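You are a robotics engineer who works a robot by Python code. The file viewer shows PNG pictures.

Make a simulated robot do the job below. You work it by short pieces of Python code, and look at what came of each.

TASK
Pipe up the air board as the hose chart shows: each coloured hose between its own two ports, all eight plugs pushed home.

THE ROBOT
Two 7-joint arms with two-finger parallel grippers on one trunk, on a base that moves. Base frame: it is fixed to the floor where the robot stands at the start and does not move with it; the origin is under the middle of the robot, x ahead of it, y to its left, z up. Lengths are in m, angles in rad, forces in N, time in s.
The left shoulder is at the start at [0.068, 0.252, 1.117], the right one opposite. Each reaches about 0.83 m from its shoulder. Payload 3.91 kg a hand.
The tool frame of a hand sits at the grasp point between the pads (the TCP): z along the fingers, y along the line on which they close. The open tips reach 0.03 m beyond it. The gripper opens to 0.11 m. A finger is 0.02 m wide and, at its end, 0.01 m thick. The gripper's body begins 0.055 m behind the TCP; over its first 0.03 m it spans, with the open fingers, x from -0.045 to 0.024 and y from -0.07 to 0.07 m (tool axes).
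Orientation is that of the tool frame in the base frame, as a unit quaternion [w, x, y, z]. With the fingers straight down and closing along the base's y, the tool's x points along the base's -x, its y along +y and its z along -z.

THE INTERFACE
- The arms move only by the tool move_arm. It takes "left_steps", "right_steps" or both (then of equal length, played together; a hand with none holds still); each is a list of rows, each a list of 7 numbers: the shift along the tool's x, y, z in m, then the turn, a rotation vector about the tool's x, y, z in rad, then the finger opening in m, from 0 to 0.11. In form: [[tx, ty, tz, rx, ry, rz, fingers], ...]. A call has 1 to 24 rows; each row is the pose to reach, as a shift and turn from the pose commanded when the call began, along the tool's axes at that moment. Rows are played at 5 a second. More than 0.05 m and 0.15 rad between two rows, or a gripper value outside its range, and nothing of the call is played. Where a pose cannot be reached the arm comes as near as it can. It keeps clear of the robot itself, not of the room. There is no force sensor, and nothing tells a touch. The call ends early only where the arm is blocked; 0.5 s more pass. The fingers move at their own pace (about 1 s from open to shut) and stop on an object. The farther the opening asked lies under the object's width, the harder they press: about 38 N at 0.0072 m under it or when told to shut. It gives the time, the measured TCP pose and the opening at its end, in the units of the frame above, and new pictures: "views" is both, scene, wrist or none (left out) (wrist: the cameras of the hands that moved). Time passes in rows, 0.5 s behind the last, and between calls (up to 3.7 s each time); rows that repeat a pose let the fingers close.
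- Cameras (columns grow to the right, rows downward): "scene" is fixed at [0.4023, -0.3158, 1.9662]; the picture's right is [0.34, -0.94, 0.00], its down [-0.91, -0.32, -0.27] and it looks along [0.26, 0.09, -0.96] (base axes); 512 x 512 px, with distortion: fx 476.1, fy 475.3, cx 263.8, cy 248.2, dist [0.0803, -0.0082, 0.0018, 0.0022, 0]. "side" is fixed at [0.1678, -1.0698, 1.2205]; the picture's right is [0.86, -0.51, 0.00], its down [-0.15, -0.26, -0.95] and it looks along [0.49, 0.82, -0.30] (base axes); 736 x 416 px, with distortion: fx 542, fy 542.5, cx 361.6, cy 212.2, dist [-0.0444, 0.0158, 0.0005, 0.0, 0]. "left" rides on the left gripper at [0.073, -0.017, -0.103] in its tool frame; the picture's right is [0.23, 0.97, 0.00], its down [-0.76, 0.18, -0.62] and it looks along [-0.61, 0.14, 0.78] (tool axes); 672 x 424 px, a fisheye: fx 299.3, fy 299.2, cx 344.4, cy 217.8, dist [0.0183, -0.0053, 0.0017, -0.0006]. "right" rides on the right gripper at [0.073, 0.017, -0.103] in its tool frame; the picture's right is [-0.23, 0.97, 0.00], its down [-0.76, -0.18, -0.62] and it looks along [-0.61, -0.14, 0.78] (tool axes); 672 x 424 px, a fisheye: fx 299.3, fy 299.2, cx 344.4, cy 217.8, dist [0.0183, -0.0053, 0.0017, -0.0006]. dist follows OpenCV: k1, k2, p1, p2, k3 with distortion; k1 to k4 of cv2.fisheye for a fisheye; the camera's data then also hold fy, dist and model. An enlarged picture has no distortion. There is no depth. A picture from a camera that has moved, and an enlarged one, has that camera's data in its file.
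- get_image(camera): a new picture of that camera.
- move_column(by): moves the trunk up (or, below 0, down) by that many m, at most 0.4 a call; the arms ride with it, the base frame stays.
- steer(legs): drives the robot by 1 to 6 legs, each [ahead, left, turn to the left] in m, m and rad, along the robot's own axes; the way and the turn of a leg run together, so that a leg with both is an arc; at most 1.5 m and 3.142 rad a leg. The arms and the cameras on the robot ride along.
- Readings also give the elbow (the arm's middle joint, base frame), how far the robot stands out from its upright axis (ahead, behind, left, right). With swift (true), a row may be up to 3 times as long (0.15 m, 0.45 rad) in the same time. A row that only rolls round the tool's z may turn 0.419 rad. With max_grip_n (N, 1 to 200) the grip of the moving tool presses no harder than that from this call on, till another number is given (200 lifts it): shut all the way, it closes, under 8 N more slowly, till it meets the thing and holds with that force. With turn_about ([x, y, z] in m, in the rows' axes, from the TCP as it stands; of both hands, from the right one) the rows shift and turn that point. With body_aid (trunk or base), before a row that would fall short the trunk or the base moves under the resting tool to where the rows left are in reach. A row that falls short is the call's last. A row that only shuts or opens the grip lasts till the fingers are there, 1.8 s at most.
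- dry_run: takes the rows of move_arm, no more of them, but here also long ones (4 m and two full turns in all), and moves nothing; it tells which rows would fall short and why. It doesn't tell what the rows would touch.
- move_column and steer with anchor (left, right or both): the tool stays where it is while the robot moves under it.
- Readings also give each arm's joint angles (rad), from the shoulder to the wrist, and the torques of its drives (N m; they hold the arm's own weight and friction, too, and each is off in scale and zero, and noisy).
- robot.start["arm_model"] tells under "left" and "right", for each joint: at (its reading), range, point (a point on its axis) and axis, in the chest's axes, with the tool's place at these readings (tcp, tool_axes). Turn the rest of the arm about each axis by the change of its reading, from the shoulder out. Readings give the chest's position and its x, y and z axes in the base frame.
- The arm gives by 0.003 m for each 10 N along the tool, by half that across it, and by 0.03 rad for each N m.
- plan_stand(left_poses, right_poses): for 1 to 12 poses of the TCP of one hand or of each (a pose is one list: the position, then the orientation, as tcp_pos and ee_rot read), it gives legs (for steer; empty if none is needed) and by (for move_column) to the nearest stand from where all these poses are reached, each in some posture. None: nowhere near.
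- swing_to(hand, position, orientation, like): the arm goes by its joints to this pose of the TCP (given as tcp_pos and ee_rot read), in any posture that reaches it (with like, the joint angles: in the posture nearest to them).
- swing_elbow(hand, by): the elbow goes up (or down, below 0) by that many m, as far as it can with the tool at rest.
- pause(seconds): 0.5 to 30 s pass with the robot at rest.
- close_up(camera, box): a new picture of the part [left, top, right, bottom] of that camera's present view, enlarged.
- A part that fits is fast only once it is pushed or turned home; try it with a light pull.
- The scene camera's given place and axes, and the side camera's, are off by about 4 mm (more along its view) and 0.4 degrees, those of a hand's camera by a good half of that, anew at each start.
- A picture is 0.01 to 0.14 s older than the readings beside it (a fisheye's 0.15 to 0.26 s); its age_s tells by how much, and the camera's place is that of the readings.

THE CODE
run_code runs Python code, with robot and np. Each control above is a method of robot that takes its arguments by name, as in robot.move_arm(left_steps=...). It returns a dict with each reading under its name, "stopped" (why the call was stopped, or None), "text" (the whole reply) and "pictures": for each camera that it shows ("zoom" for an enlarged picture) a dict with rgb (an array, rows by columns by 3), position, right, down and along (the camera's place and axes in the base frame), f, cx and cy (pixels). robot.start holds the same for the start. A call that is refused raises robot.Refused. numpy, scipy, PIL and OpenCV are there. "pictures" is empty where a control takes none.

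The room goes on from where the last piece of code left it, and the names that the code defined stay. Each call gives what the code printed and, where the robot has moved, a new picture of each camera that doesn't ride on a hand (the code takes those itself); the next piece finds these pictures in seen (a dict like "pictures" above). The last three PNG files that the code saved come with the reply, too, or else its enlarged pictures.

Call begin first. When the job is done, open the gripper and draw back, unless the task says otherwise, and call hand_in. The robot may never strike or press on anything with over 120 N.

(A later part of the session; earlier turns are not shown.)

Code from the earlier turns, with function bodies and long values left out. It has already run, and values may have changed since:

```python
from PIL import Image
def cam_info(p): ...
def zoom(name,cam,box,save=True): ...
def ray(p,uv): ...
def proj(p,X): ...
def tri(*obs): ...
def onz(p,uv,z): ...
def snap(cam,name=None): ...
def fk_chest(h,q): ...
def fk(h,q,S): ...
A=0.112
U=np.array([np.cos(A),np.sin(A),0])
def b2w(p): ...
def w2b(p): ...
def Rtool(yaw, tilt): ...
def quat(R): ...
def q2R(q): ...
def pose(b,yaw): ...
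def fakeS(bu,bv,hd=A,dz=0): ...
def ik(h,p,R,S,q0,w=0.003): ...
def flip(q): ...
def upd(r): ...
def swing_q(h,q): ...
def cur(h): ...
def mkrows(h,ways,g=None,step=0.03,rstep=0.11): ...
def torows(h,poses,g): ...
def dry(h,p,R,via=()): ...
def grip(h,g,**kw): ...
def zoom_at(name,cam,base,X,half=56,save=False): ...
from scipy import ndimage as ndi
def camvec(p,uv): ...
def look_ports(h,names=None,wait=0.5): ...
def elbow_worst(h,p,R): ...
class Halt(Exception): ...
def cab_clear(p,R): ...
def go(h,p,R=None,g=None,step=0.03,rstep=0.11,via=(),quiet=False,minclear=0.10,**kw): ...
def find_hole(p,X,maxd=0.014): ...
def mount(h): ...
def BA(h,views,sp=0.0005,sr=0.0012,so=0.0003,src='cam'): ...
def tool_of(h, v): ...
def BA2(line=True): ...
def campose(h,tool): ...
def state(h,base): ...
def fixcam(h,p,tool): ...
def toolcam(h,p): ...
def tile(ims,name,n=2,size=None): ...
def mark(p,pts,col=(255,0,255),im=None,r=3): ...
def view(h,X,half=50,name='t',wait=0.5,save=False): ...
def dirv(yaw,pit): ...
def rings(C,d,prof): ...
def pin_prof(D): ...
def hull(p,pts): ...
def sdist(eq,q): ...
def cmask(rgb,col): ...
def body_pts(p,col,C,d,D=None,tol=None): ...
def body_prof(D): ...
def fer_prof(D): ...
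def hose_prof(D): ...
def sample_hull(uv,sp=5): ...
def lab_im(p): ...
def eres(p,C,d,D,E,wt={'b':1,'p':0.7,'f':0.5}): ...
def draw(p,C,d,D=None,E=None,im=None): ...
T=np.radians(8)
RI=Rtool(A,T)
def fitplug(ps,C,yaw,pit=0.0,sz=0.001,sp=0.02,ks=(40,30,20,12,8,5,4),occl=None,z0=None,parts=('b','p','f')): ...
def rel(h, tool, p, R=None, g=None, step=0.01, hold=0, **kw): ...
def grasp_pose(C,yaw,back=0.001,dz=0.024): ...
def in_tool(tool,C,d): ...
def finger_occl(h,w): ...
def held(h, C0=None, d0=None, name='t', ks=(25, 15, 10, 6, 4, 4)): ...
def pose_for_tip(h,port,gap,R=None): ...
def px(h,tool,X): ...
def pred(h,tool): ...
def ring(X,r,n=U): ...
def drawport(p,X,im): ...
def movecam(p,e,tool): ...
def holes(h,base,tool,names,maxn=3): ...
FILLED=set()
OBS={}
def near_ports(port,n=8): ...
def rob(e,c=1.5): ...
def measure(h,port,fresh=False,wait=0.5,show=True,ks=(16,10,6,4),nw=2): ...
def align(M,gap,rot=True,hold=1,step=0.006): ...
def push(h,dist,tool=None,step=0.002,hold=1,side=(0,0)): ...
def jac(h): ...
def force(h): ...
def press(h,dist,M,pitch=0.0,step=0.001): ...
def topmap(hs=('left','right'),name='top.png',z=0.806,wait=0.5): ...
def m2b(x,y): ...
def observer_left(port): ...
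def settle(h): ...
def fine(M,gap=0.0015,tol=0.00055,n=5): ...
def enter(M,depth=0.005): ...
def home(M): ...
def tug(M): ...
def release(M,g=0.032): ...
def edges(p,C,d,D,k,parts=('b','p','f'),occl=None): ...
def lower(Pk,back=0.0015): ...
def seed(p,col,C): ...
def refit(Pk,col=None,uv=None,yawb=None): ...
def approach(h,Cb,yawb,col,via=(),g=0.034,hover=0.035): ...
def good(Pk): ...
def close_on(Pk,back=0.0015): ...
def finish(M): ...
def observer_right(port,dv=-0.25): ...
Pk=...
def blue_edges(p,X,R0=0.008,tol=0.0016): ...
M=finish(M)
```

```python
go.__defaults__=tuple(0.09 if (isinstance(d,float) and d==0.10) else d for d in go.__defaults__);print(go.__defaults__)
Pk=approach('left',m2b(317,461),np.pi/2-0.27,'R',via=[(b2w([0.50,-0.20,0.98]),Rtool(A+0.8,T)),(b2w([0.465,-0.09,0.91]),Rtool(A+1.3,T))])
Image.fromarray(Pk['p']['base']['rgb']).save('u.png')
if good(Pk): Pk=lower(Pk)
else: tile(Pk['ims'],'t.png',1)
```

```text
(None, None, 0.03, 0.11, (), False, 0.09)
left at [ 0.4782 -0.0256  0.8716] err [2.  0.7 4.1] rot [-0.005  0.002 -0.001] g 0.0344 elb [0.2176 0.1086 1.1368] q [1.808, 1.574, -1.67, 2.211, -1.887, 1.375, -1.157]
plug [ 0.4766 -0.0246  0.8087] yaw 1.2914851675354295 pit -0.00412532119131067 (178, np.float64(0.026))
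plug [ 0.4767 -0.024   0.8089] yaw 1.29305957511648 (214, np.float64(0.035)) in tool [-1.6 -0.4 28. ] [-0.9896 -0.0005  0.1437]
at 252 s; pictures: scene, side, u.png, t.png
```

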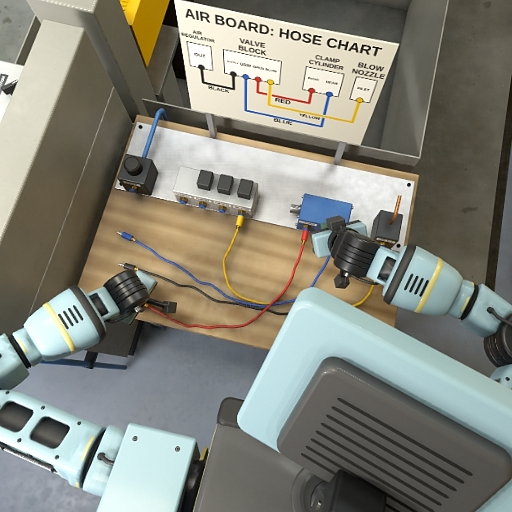

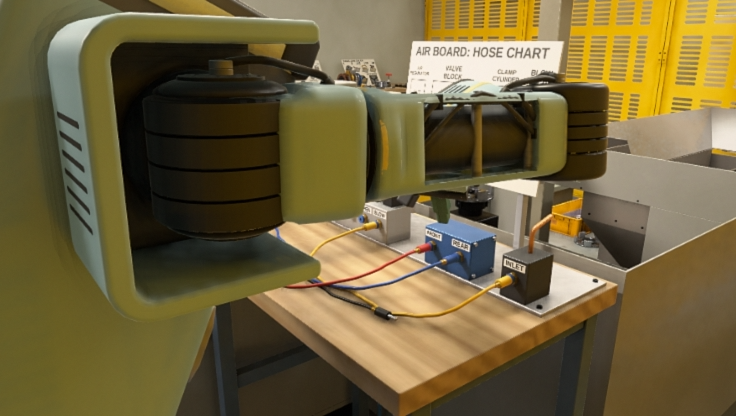

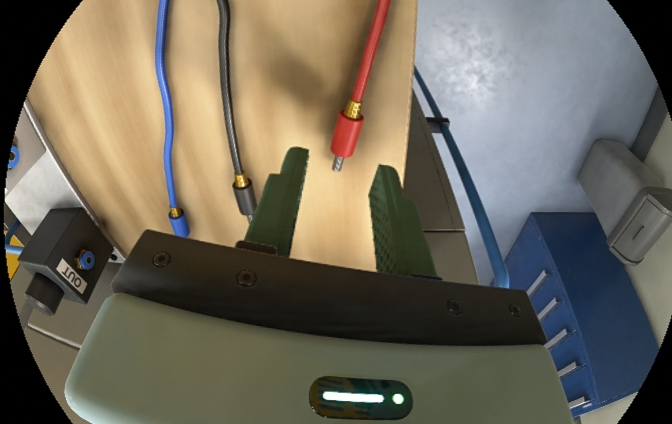

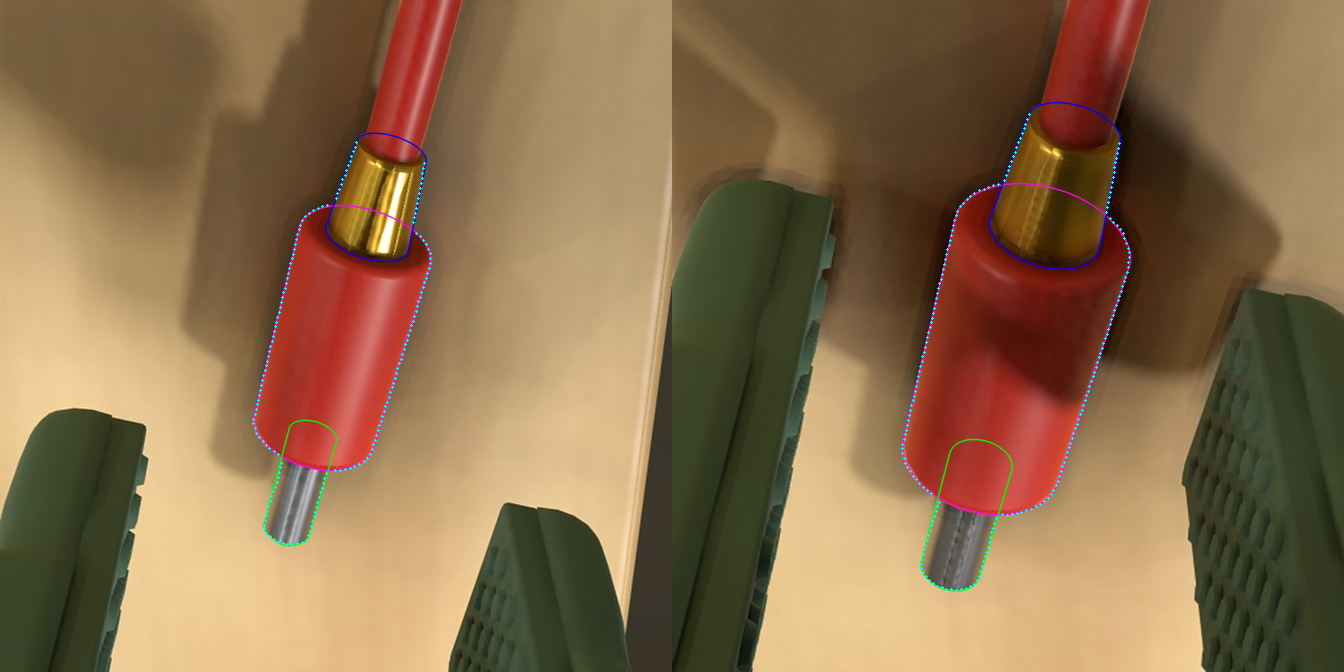

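```python
i1=close_on(Pk)
Rr0=cur('left')[1]
go('left',b2w([0.485,-0.05,0.91]),Rr0,step=0.015)
go('left',b2w([0.60,-0.13,0.93]),Rtool(A+0.5,T),step=0.015,rstep=0.08)
pS,RS=pose_for_tip('left','OPEN',0.014)
go('left',pS,RS,via=[(b2w([0.67,-0.16,0.91]),RI)],step=0.015,rstep=0.08)
settle('left')
M=measure('left','OPEN',fresh=True);Image.fromarray(OBS['right'][1]['rgb']).save('u.png')
```

```text
grip 0.0134
held C [-2.56 -0.14 23.8 ] tip(level) [ 34.75  -0.2  -23.37] yaw,pit [-0.0021 -0.0056] (146, np.float64(0.083)) w 0.0134
left at [ 0.4848 -0.047   0.9108] err [-0.5  3.   0.8] rot [ 0.001 -0.002 -0.   ] g 0.0134 elb [0.2291 0.1088 1.1398] q [1.831, 1.541, -1.557, 2.265, -1.813, 1.506, -1.108]
left at [ 0.6004 -0.1304  0.9281] err [ 0.4 -0.4 -1.9] rot [-0.008 -0.001 -0.006] g 0.0135 elb [0.3516 0.0695 1.1323] q [1.88, 1.155, -1.515, 2.004, -1.78, 1.497, -1.794]
left at [ 0.6864 -0.1679  0.8755] err [ 1.3 -1.   1. ] rot [ 0.004  0.002 -0.001] g 0.0135 elb [0.4181 0.0191 1.1023] q [1.805, 0.899, -1.534, 1.649, -1.813, 1.358, -2.374]
OPEN tip-port mm [-14.06  -1.25   1.1 ] dir v,z [ 0.0053 -0.0043] | pose corr [-0.6 -0.2  0.1] [ 0.4 -0.8 -0.1] held corr [ 0.1 -0.  -0.3  8.4  1.9] ['SUP'] ['OPEN', 'GRIP', 'SUP'] 39 34 {'b': 15, 'p': 56, 'f': 9}
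at 262 s; pictures: scene, side, m.png, u.png
```

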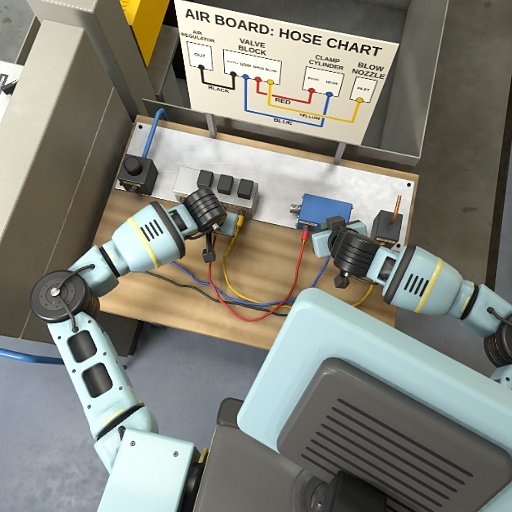

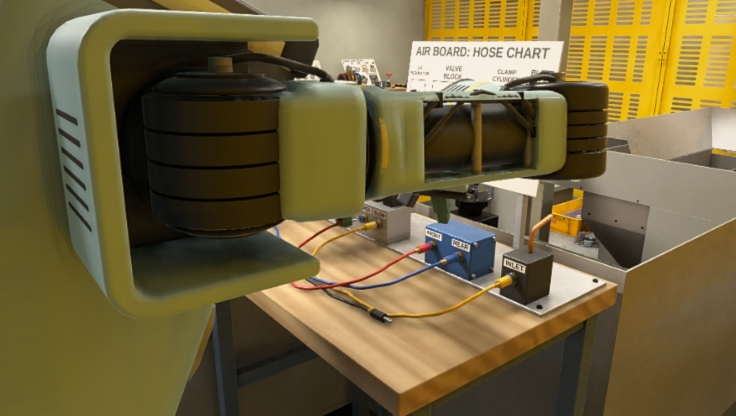

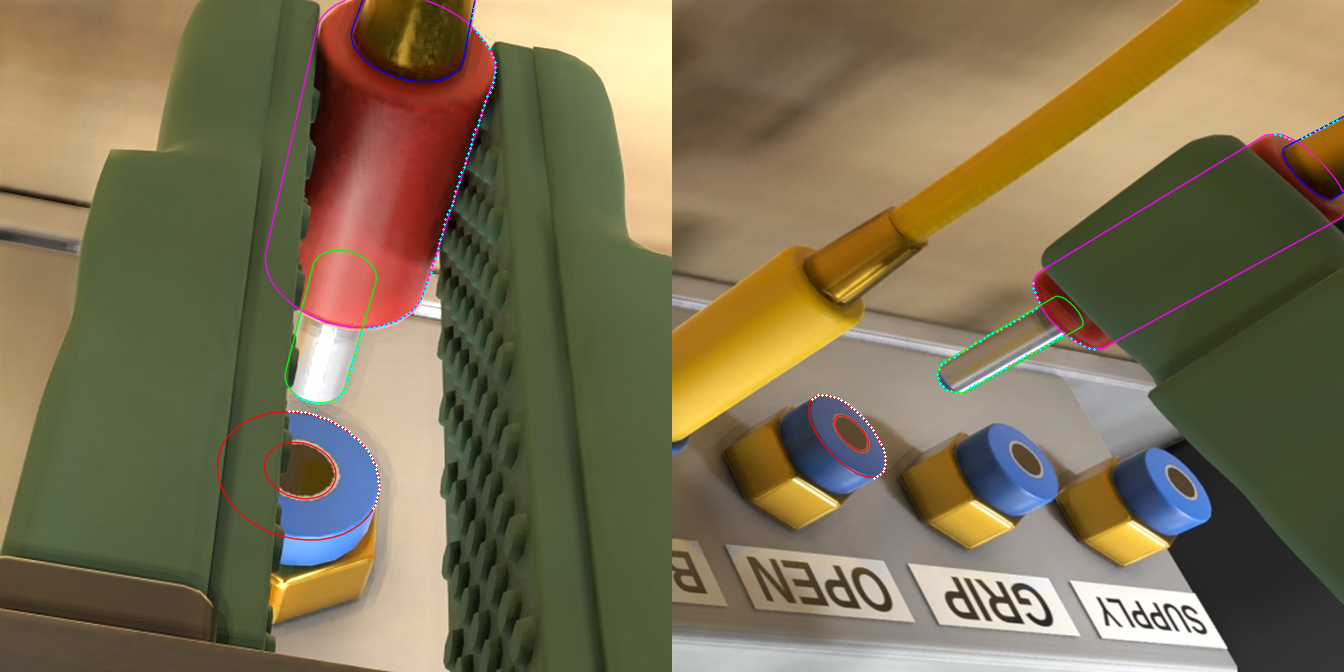

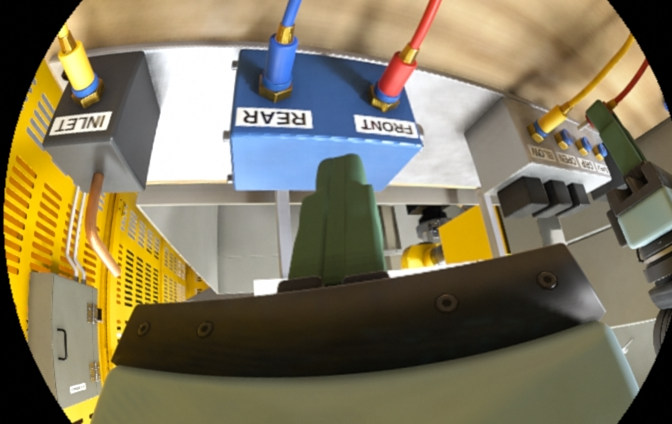

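```python
M=fine(M)
if np.hypot(*M['off'][1:])<0.0007: M=enter(M)
```

```text
OPEN tip-port mm [-2.68  1.02 -0.56] dir v,z [ 0.0018 -0.004 ] | pose corr [-1.1  1.5  0.4] [ 0.6 -1.  -0.1] held corr [ 0.1 -0.  -0.  -3.2  0.8] ['SUP'] ['GRIP'] 22 26 {'b': 14, 'p': 51, 'f': 31}
OPEN tip-port mm [-0.78 -0.17  0.29] dir v,z [-0.0003 -0.0016] | pose corr [-0.7  0.6  0. ] [ 0.5 -0.9 -0.2] held corr [ 0.2  0.1 -0.2 -1.5  2.1] ['GRIP'] [] 25 23 {'b': 14, 'p': 51, 'f': 35}
F [ 2.7  1.7 -0.1]
OPEN tip-port mm [ 4.43 -0.16 -0.04] dir v,z [-0.0083  0.002 ] | pose corr [-0.6  0.4  0.6] [ 0.3 -1.  -0.3] held corr [ 0.  -0.   0.  -4.1  2.4] ['GRIP'] ['OUT'] 20 18 {'b': 13, 'p': 40, 'f': 37}
at 266 s; pictures: scene, side, m.png
```

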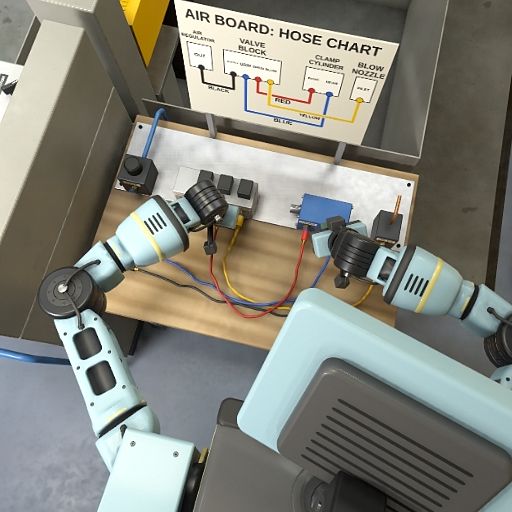

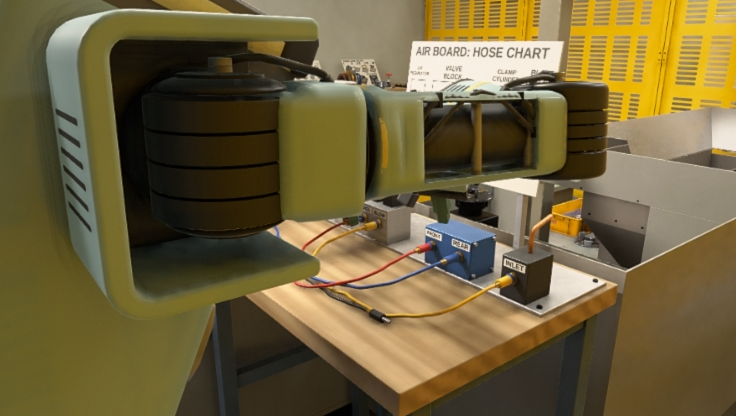

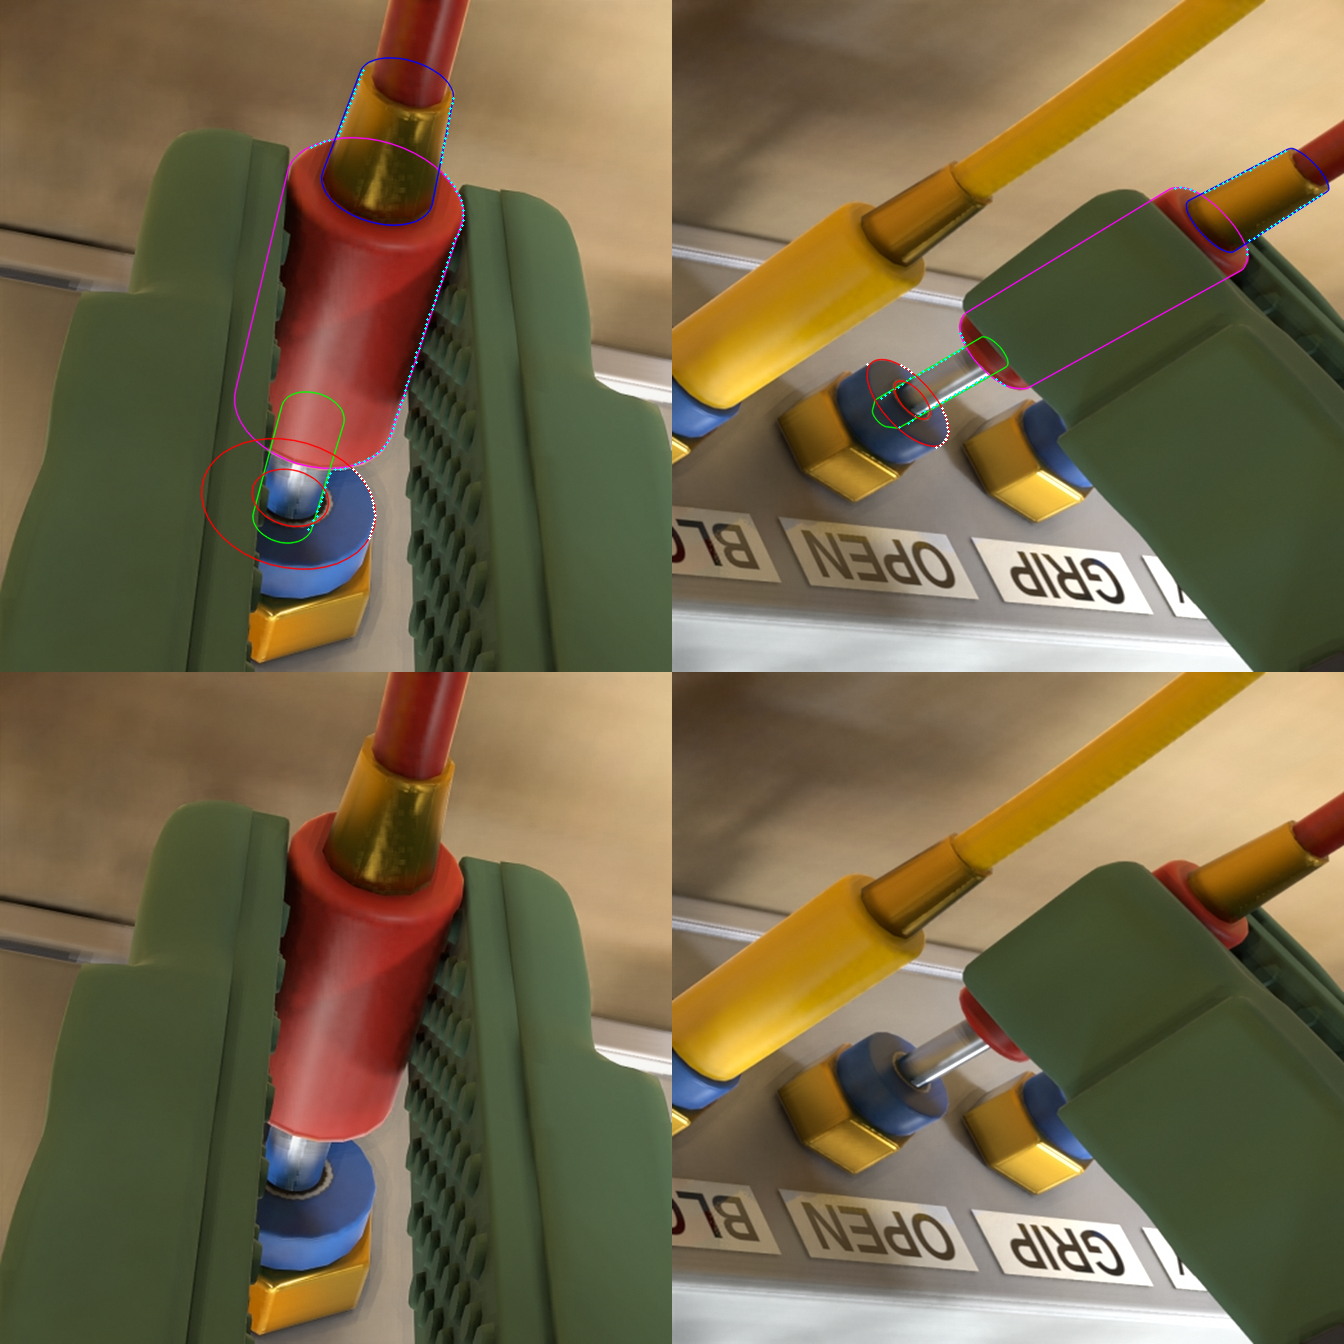

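```python
def tug(M):
    h,port=M['h'],M['port'];F=force(h)
    press(h,-F[0]*0.00042-0.001,M,-0.014,step=0.002);F=force(h);print('F',F)
    for i in range(5):
        if F[0]<-4.5: break
        press(h,-0.0014,M);F=force(h);print('F',F)
    M=measure(h,port,nw=1)
    press(h,-F[0]*0.00035+0.002,M);F=force(h);print('F',F)
    if F[0]>4: press(h,-0.001,M);print('F',force(h))
    return M
M=finish(M)
if 'OPEN' in FILLED:
    Pk=approach('left',m2b(203,243),np.pi/2-0.27,'B',via=[(b2w([0.67,-0.08,0.94]),Rtool(A+0.7,T)),(b2w([0.635,0.04,0.91]),Rtool(A+1.3,T))])
    Image.fromarray(Pk['p']['base']['rgb']).save('u.png')
    if good(Pk): Pk=lower(Pk)
    else: tile(Pk['ims'],'t.png',1)
```

```text
F [12.2  0.5 -2.4]
F [10.5  1.1 -2.9]
OPEN tip-port mm [14.85 -0.26  0.67] dir v,z [-0.0086  0.018 ] | pose corr [-0.1  0.8  0.3] [-0.2 -0.3 -0.2] held corr [-0.  -0.   0.3 -6.6 15.8] ['GRIP'] ['OUT'] 9 4 {'b': 9, 'f': 34}
F [12.6  2.2 -3. ]
OPEN tip-port mm [16.37 -0.14  0.52] dir v,z [-0.0069  0.0196] | pose corr [-0.4 -0.  -0.3] [-0.2 -0.3 -0.1] held corr [ 0.   0.   0.2 -4.7 13.2] ['GRIP'] ['OUT'] 6 2 {'b': 10, 'f': 34}
F [17.1  1.7 -2.5]
OPEN tip-port mm [16.51 -0.11  0.37] dir v,z [-0.0055  0.0112] | pose corr [-0.5  0.2 -0.2] [-0.3 -0.2  0.1] held corr [-0.1 -0.   0.3 -5.3 10.5] ['GRIP'] ['OUT'] 6 1 {'b': 9, 'f': 33}
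F [0.7 0.9 0.3]
F [-2.1  0.2 -1.7]
F [-8.2  0.8  1.2]
OPEN tip-port mm [16.11 -0.26  0.8 ] dir v,z [-0.0077  0.0293] | pose corr [-0.8  0.9 -0.5] [ 0.8 -0.8 -0.6] held corr [-0.   0.   0.3 -5.4 15.8] ['GRIP'] ['OUT'] 5 3 {'b': 10, 'f': 34}
F [ 2.5  0.7 -2.4]
grip 0.0315
left at [ 0.7095 -0.1678  0.9247] err [-1.  -1.3  1.7] rot [0. 0. 0.] g 0.0315 elb [0.4295 0.0107 1.1224] q [1.909, 0.866, -1.52, 1.581, -1.745, 1.431, -2.426]
left at [0.6304 0.0557 0.8652] err [ 1.4  2.2 -2.3] rot [0.004 0.003 0.004] g 0.0335 elb [0.3226 0.0841 1.1152] q [1.772, 1.237, -1.527, 1.501, -1.784, 1.381, -1.545]
plug [0.6291 0.0557 0.8088] yaw 1.3617684815977016 pit -0.0021520253957056125 (184, np.float64(0.023))
plug [0.6294 0.0556 0.8082] yaw 1.3637237055805385 (211, np.float64(0.031)) in tool [-2.3  0.3 30.5] [-0.9902  0.0024  0.1397]
at 284 s; pictures: scene, side, m.png, u.png, t.png
```

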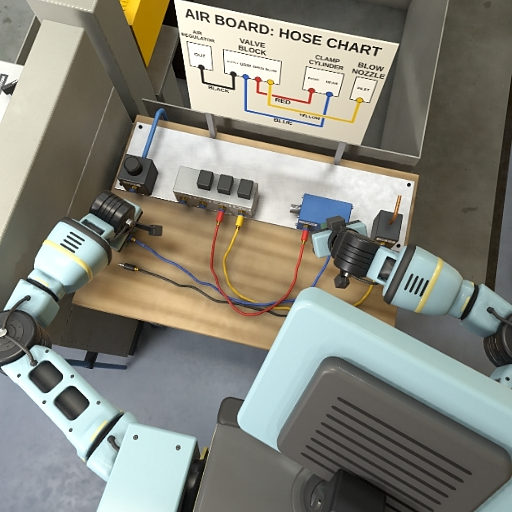

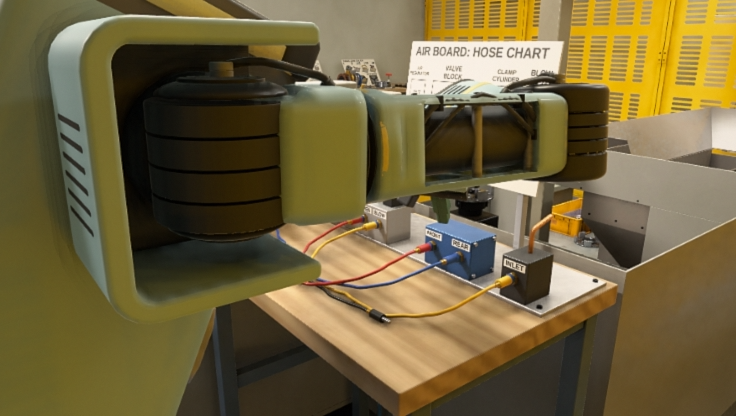

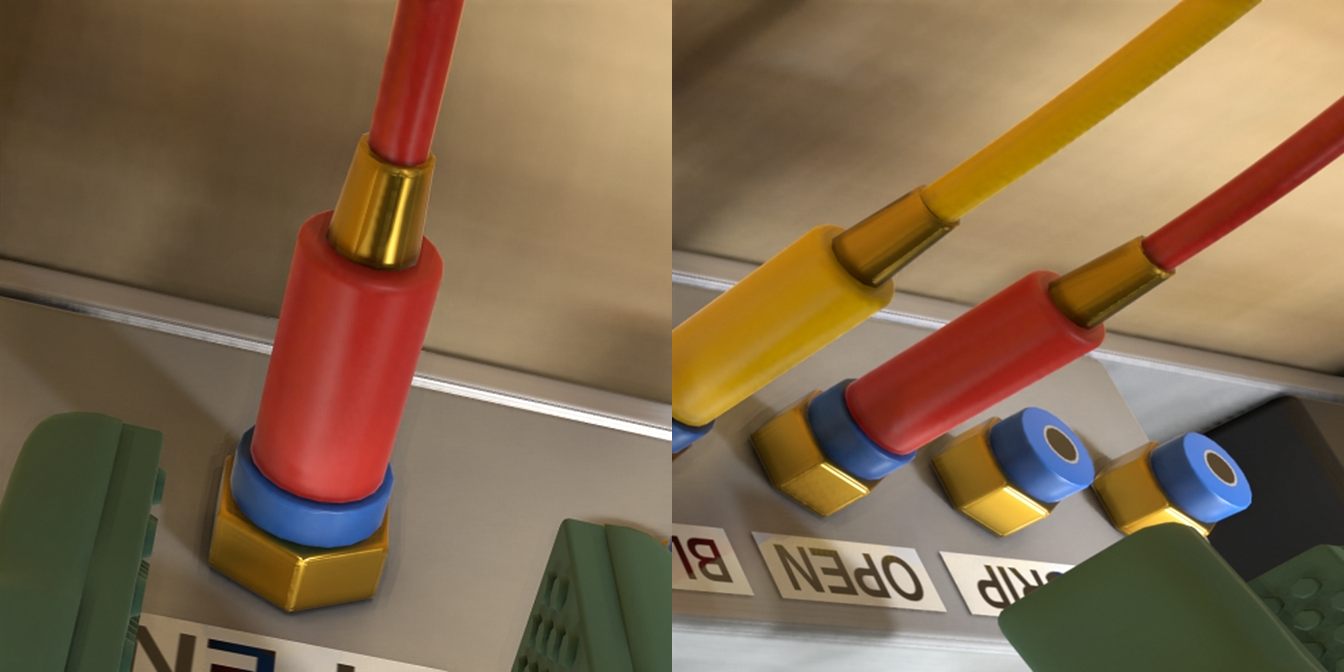

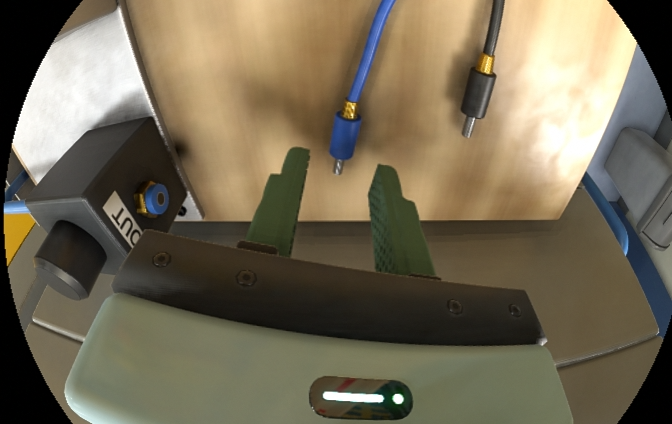

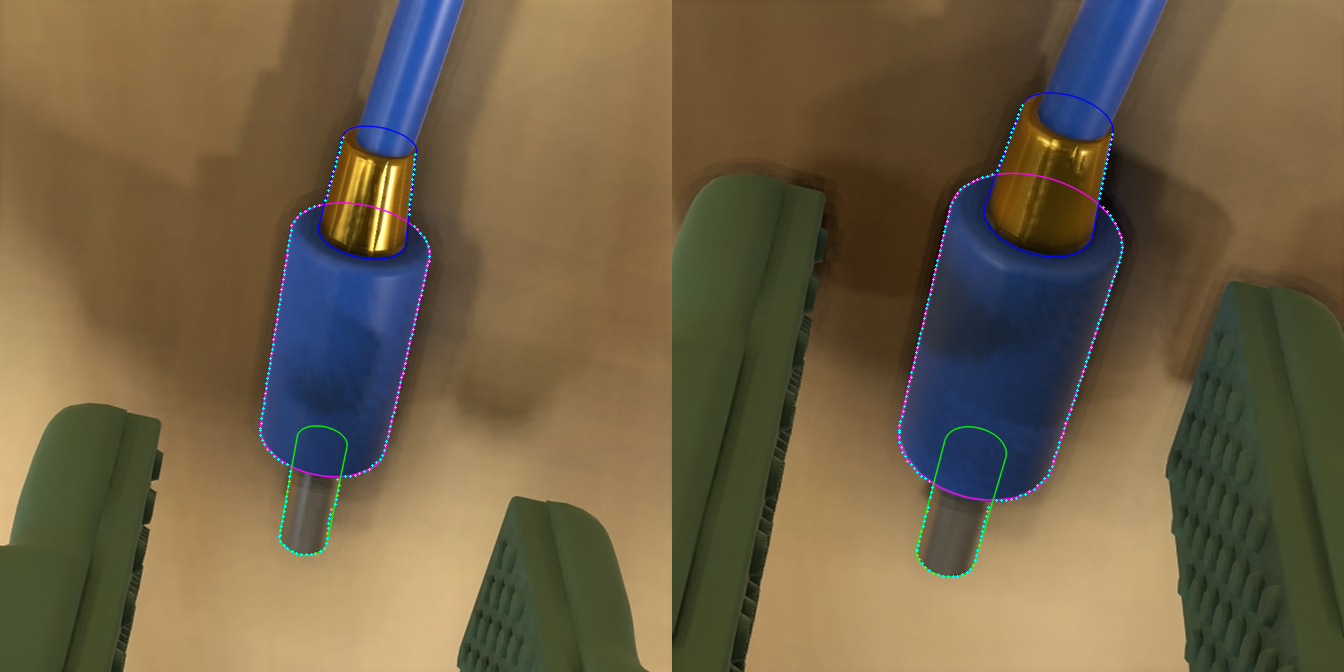

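```python
observer_right('GRIP',-0.275)
p=view('left',Pk['x'][:3],55);xf,ims,q=fitplug(p,Pk['x'][:3],Pk['x'][3],sz=0.002);Pk=dict(h='left',p=p,x=xf,ims=ims,q=q);print(q)
i1=close_on(Pk)
Rr0=cur('left')[1]
go('left',b2w([0.635,0.04,0.90]),Rr0,step=0.015)
go('left',b2w([0.66,-0.04,0.92]),Rtool(A+0.4,T),step=0.015,rstep=0.08)
pS,RS=pose_for_tip('left','GRIP',0.014)
go('left',pS,RS,via=[(b2w([0.675,-0.108,0.905]),RI)],step=0.015,rstep=0.08)
settle('left')
M=measure('left','GRIP',fresh=True);Image.fromarray(OBS['right'][1]['rgb']).save('u.png')
```

```text
right at [ 0.72   -0.3925  0.9395] err [ 0.1 -0.6 -0.5] rot [ 0.002 -0.004  0.001] g 0.0 elb [ 0.5297 -0.7318  1.1342] q [1.993, 0.099, -1.688, 1.433, -2.061, 1.086, -2.157]
(211, np.float64(0.032))
grip 0.0134
held C [-1.68 -0.11 23.55] tip(level) [ 33.84  -0.06 -23.  ] yaw,pit [0.0018 0.003 ] (148, np.float64(0.097)) w 0.0133
left at [0.6342 0.0418 0.9012] err [-1.   1.7  1.2] rot [0. 0. 0.] g 0.0133 elb [0.3307 0.079  1.13  ] q [1.834, 1.23, -1.508, 1.538, -1.766, 1.47, -1.457]
left at [ 0.6622 -0.0422  0.9178] err [ 2.5 -1.9 -2.2] rot [ 0.007  0.001 -0.001] g 0.0133 elb [0.3567 0.068  1.1287] q [1.885, 1.148, -1.522, 1.649, -1.747, 1.419, -2.234]
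left at [ 0.6852 -0.1158  0.8741] err [-1.   0.9  0. ] rot [-0.004  0.001 -0.002] g 0.0133 elb [0.3968 0.0381 1.1067] q [1.806, 0.99, -1.531, 1.611, -1.775, 1.326, -2.503]
GRIP tip-port mm [-15.84   0.67   0.13] dir v,z [ 0.0078 -0.0004] | pose corr [-0.5 -0.2  0.1] [ 0.3 -0.4  0.1] held corr [ 0.1 -0.  -0.2  7.2 -2.2] ['OUT'] ['GRIP', 'SUP'] 34 33 {'b': 12, 'p': 54, 'f': 10}
at 295 s; pictures: scene, side, m.png, u.png
```

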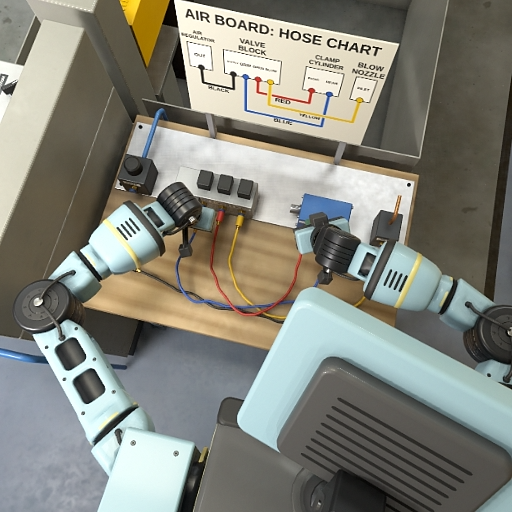

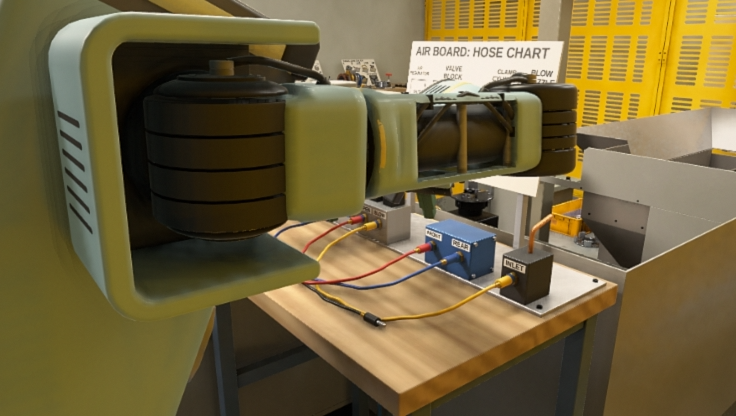

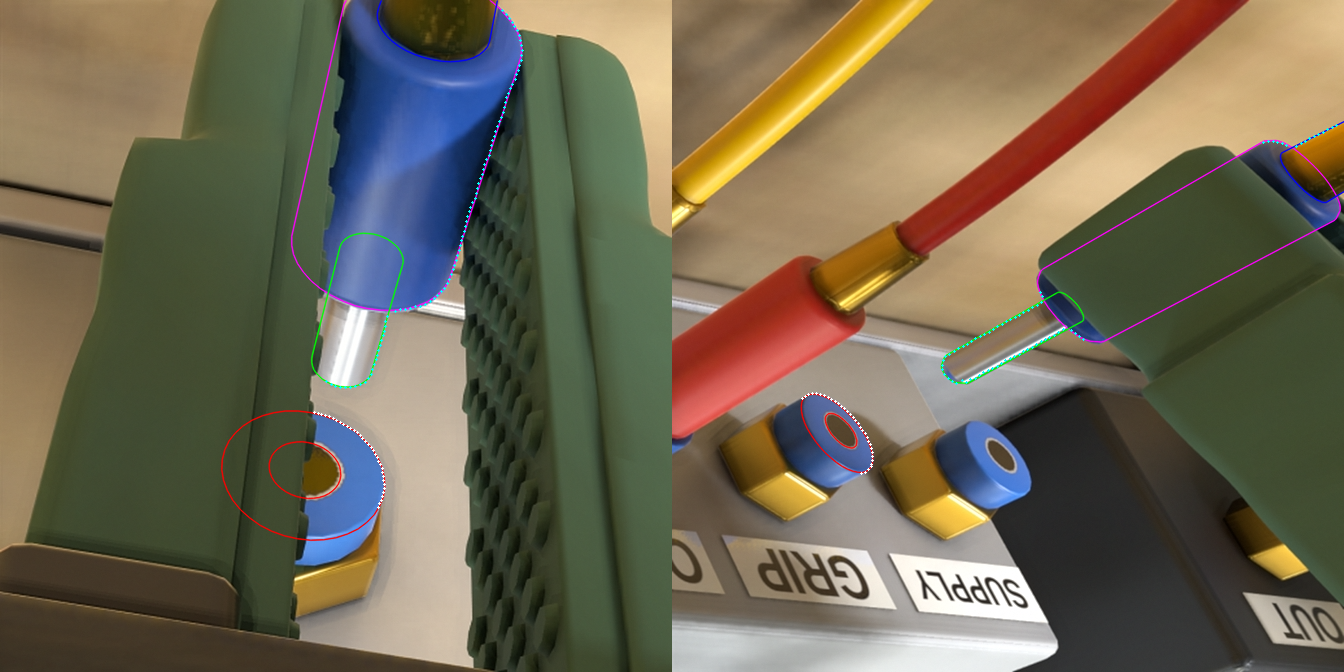

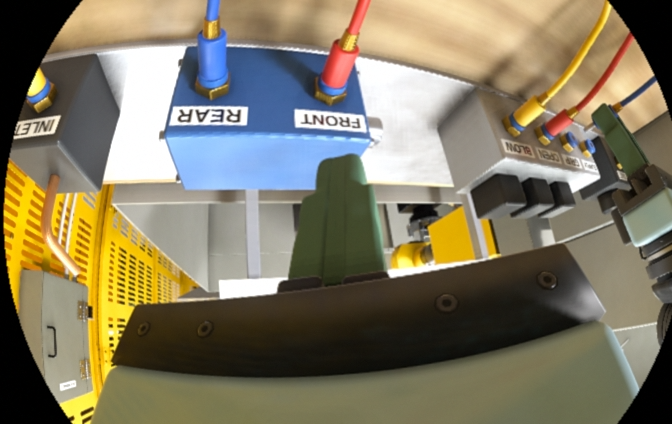

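```python
M=fine(M)
if np.hypot(*M['off'][1:])<0.0007: M=enter(M)
```

```text
GRIP tip-port mm [-3.31 -0.31  0.56] dir v,z [-0.0041  0.0004] | pose corr [-0.1  0.3  0.2] [ 0.4 -0.8  0. ] held corr [ 0.   0.   0.  -3.2 -0.1] ['SUP'] ['SUP'] 24 27 {'b': 12, 'p': 50, 'f': 35}
GRIP tip-port mm [-1.24  0.19 -0.58] dir v,z [-0.0053  0.0008] | pose corr [ 0.   0.1 -0.1] [ 0.4 -0.6  0. ] held corr [ 0.1  0.  -0.2 -1.5  3.8] ['SUP'] ['SUP'] 24 20 {'b': 12, 'p': 50, 'f': 37}
GRIP tip-port mm [-1.21  0.19 -0.58] dir v,z [-0.0057  0.001 ] | pose corr [-0.   0.1 -0.1] [ 0.4 -0.6  0. ] held corr [ 0.   0.  -0.  -0.3  0.3] ['SUP'] ['SUP'] 24 20 {'b': 12, 'p': 50, 'f': 37}
GRIP tip-port mm [-1.21  0.18 -0.58] dir v,z [-0.0062  0.001 ] | pose corr [-0.   0.1 -0.1] [ 0.4 -0.6  0. ] held corr [ 0.   0.   0.  -0.5  0. ] ['SUP'] ['SUP'] 24 20 {'b': 12, 'p': 50, 'f': 37}
GRIP tip-port mm [-0.86 -0.79  0.38] dir v,z [-0.005   0.0003] | pose corr [-0.8  0.6  0. ] [ 0.3 -0.5 -0.1] held corr [-0.1 -0.1  0.2  0.2 -2.3] ['SUP'] [] 26 21 {'b': 10, 'p': 50, 'f': 38}
GRIP tip-port mm [-2.09 -0.02  0.27] dir v,z [-0.0047 -0.0004] | pose corr [-1.2  0.2  0.3] [ 0.4 -0.7  0.1] held corr [-0.1  0.   0.1 -0.  -0.4] ['SUP'] ['SUP'] 24 22 {'b': 10, 'p': 51, 'f': 34}
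F [1.8 0.8 2.1]
GRIP tip-port mm [ 4.44 -0.16 -0.09] dir v,z [-0.0095 -0.0011] | pose corr [-0.7 -0.1  0.1] [ 0.2 -0.5 -0.2] held corr [ 0.1  0.1 -0.2 -1.9  3.4] ['SUP'] [] 20 13 {'b': 10, 'p': 39, 'f': 35}
at 304 s; pictures: scene, side, m.png
```

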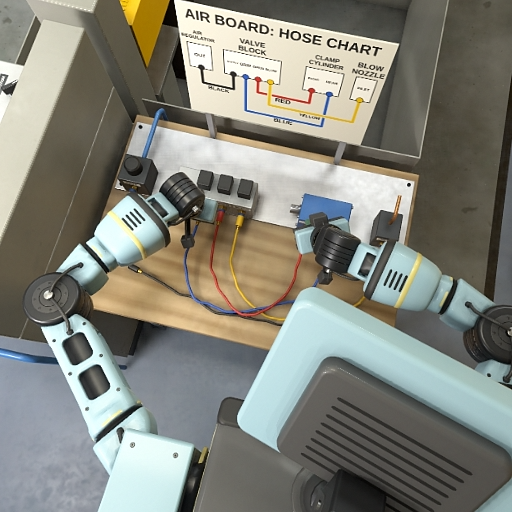

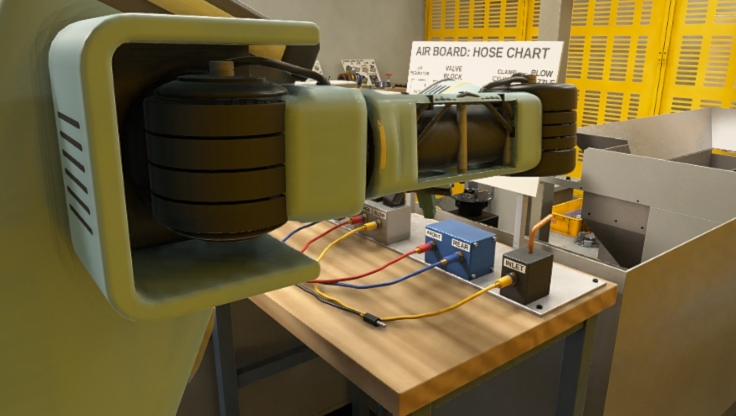

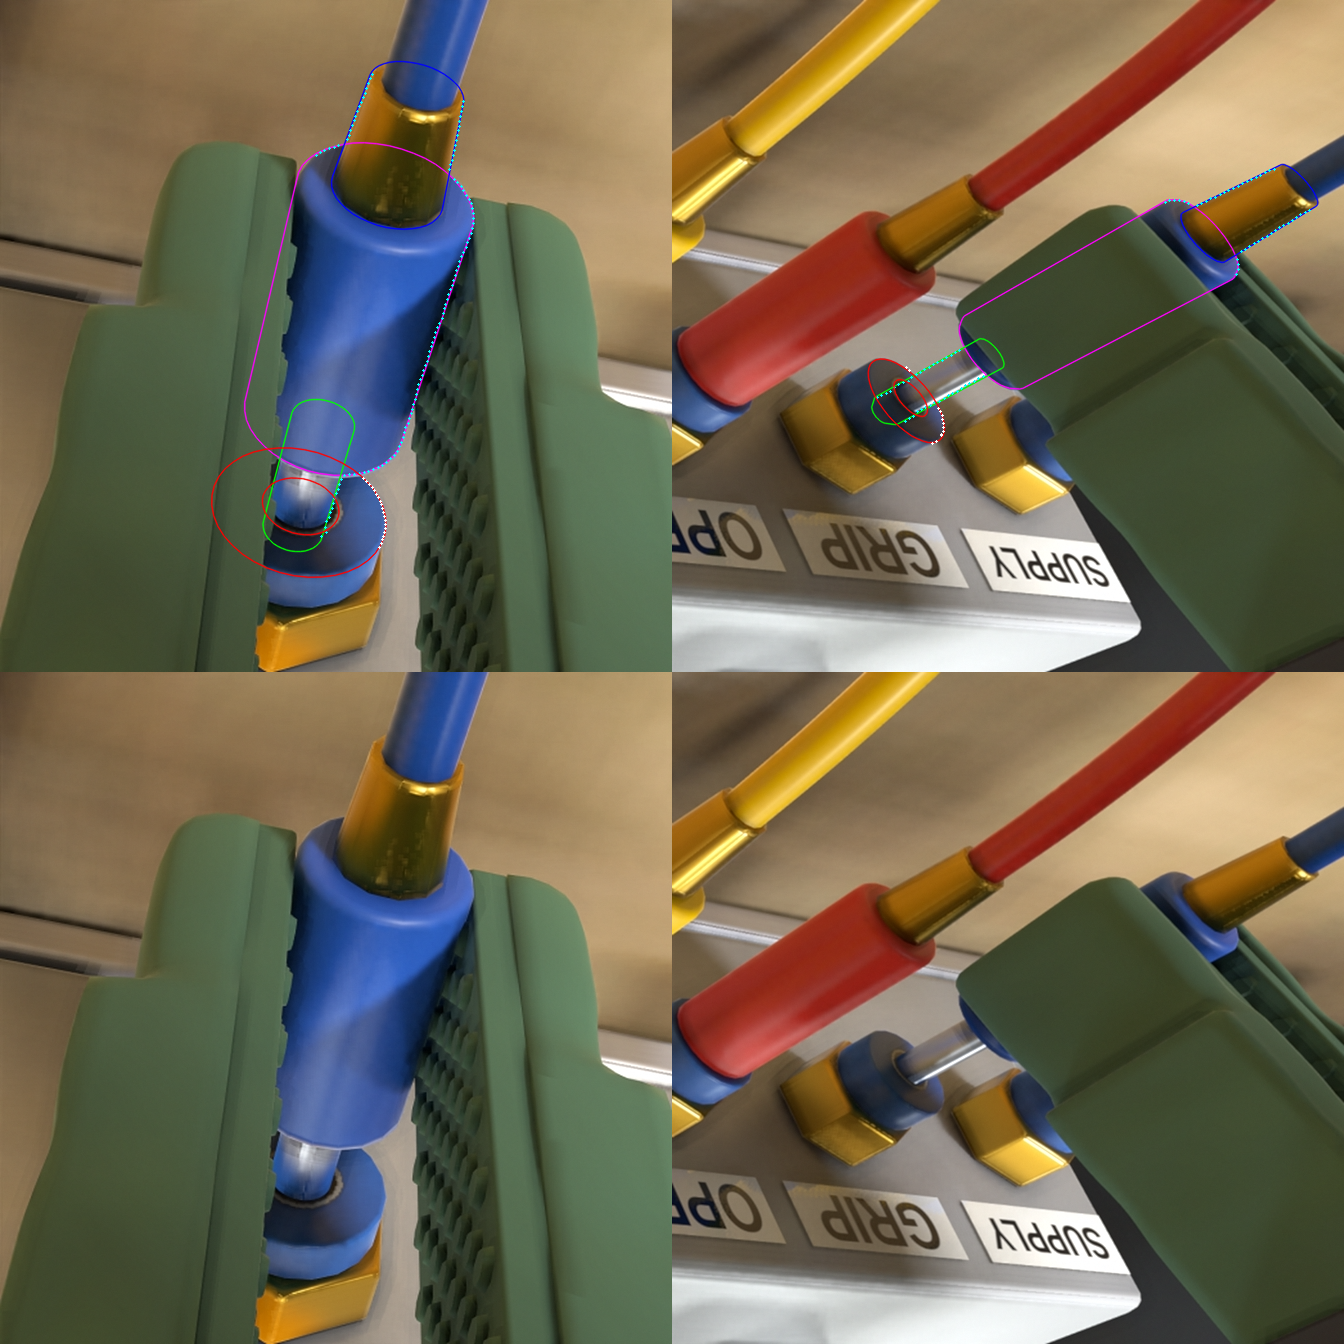

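```python
M=finish(M)
if 'GRIP' in FILLED:
    go('left',b2w([0.56,-0.17,1.05]),Rtool(A,np.radians(-8)),g=0.11,via=[(b2w([0.66,-0.17,1.0]),RI)])
    go('right',b2w([0.52,-0.46,1.05]),Rtool(A,np.radians(-8)),g=0.11,via=[(b2w([0.66,-0.45,1.0]),RI)])
    topmap()
```

```text
F [11.3  2.8 -0.1]
F [15.7  2.6 -0.9]
GRIP tip-port mm [16.51 -0.24  0.38] dir v,z [-0.0119  0.0138] | pose corr [-1.4  0.3 -0.6] [-0.4 -0.1  0.1] held corr [-0.1 -0.1  0.3 -5.6 13.3] ['SUP'] ['OUT'] 2 0 {'b': 12, 'f': 32}
F [18.7  1.7 -0.1]
GRIP tip-port mm [16.53 -0.21  0.42] dir v,z [-0.0109  0.0125] | pose corr [-0.6 -0.2 -0.5] [-0.5  0.1  0.3] held corr [-0.   0.   0.2 -5.1 15.5] ['SUP'] ['OUT'] 2 0 {'b': 12, 'f': 32}
F [-1.8  1.6  3.6]
F [-6.5  1.3  3. ]
GRIP tip-port mm [16.24 -0.31  0.67] dir v,z [-0.01    0.0262] | pose corr [-0.9  0.1 -0.1] [ 0.7 -0.3 -0.4] held corr [-0.2 -0.1  0.3 -5.1 13.8] ['SUP'] ['OUT'] 3 2 {'b': 13, 'f': 33}
F [4.8 2.3 1.9]
F [2.9 2.8 2.3]
grip 0.0317
left at [ 0.7117 -0.1182  0.9254] err [-0.1 -1.9  0.2] rot [ 0.    -0.002 -0.   ] g 0.0317 elb [0.41   0.0242 1.1254] q [1.904, 0.941, -1.51, 1.527, -1.714, 1.41, -2.564]
left at [ 0.5611 -0.1678  1.0492] err [ 0.8  2.3 -0.8] rot [-0.004  0.002  0.003] g 0.1101 elb [0.3806 0.0497 1.1681] q [2.136, 1.059, -1.421, 1.953, -1.309, 1.862, -2.201]
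right at [ 0.5213 -0.4622  1.051 ] err [ 1.5 -2.   1. ] rot [-0.006 -0.002  0.003] g 0.1099 elb [ 0.525  -0.7645  1.1831] q [2.131, 0.197, -1.403, 1.768, -1.29, 1.733, -1.527]
at 322 s; pictures: scene, side, m.png, top.png
```

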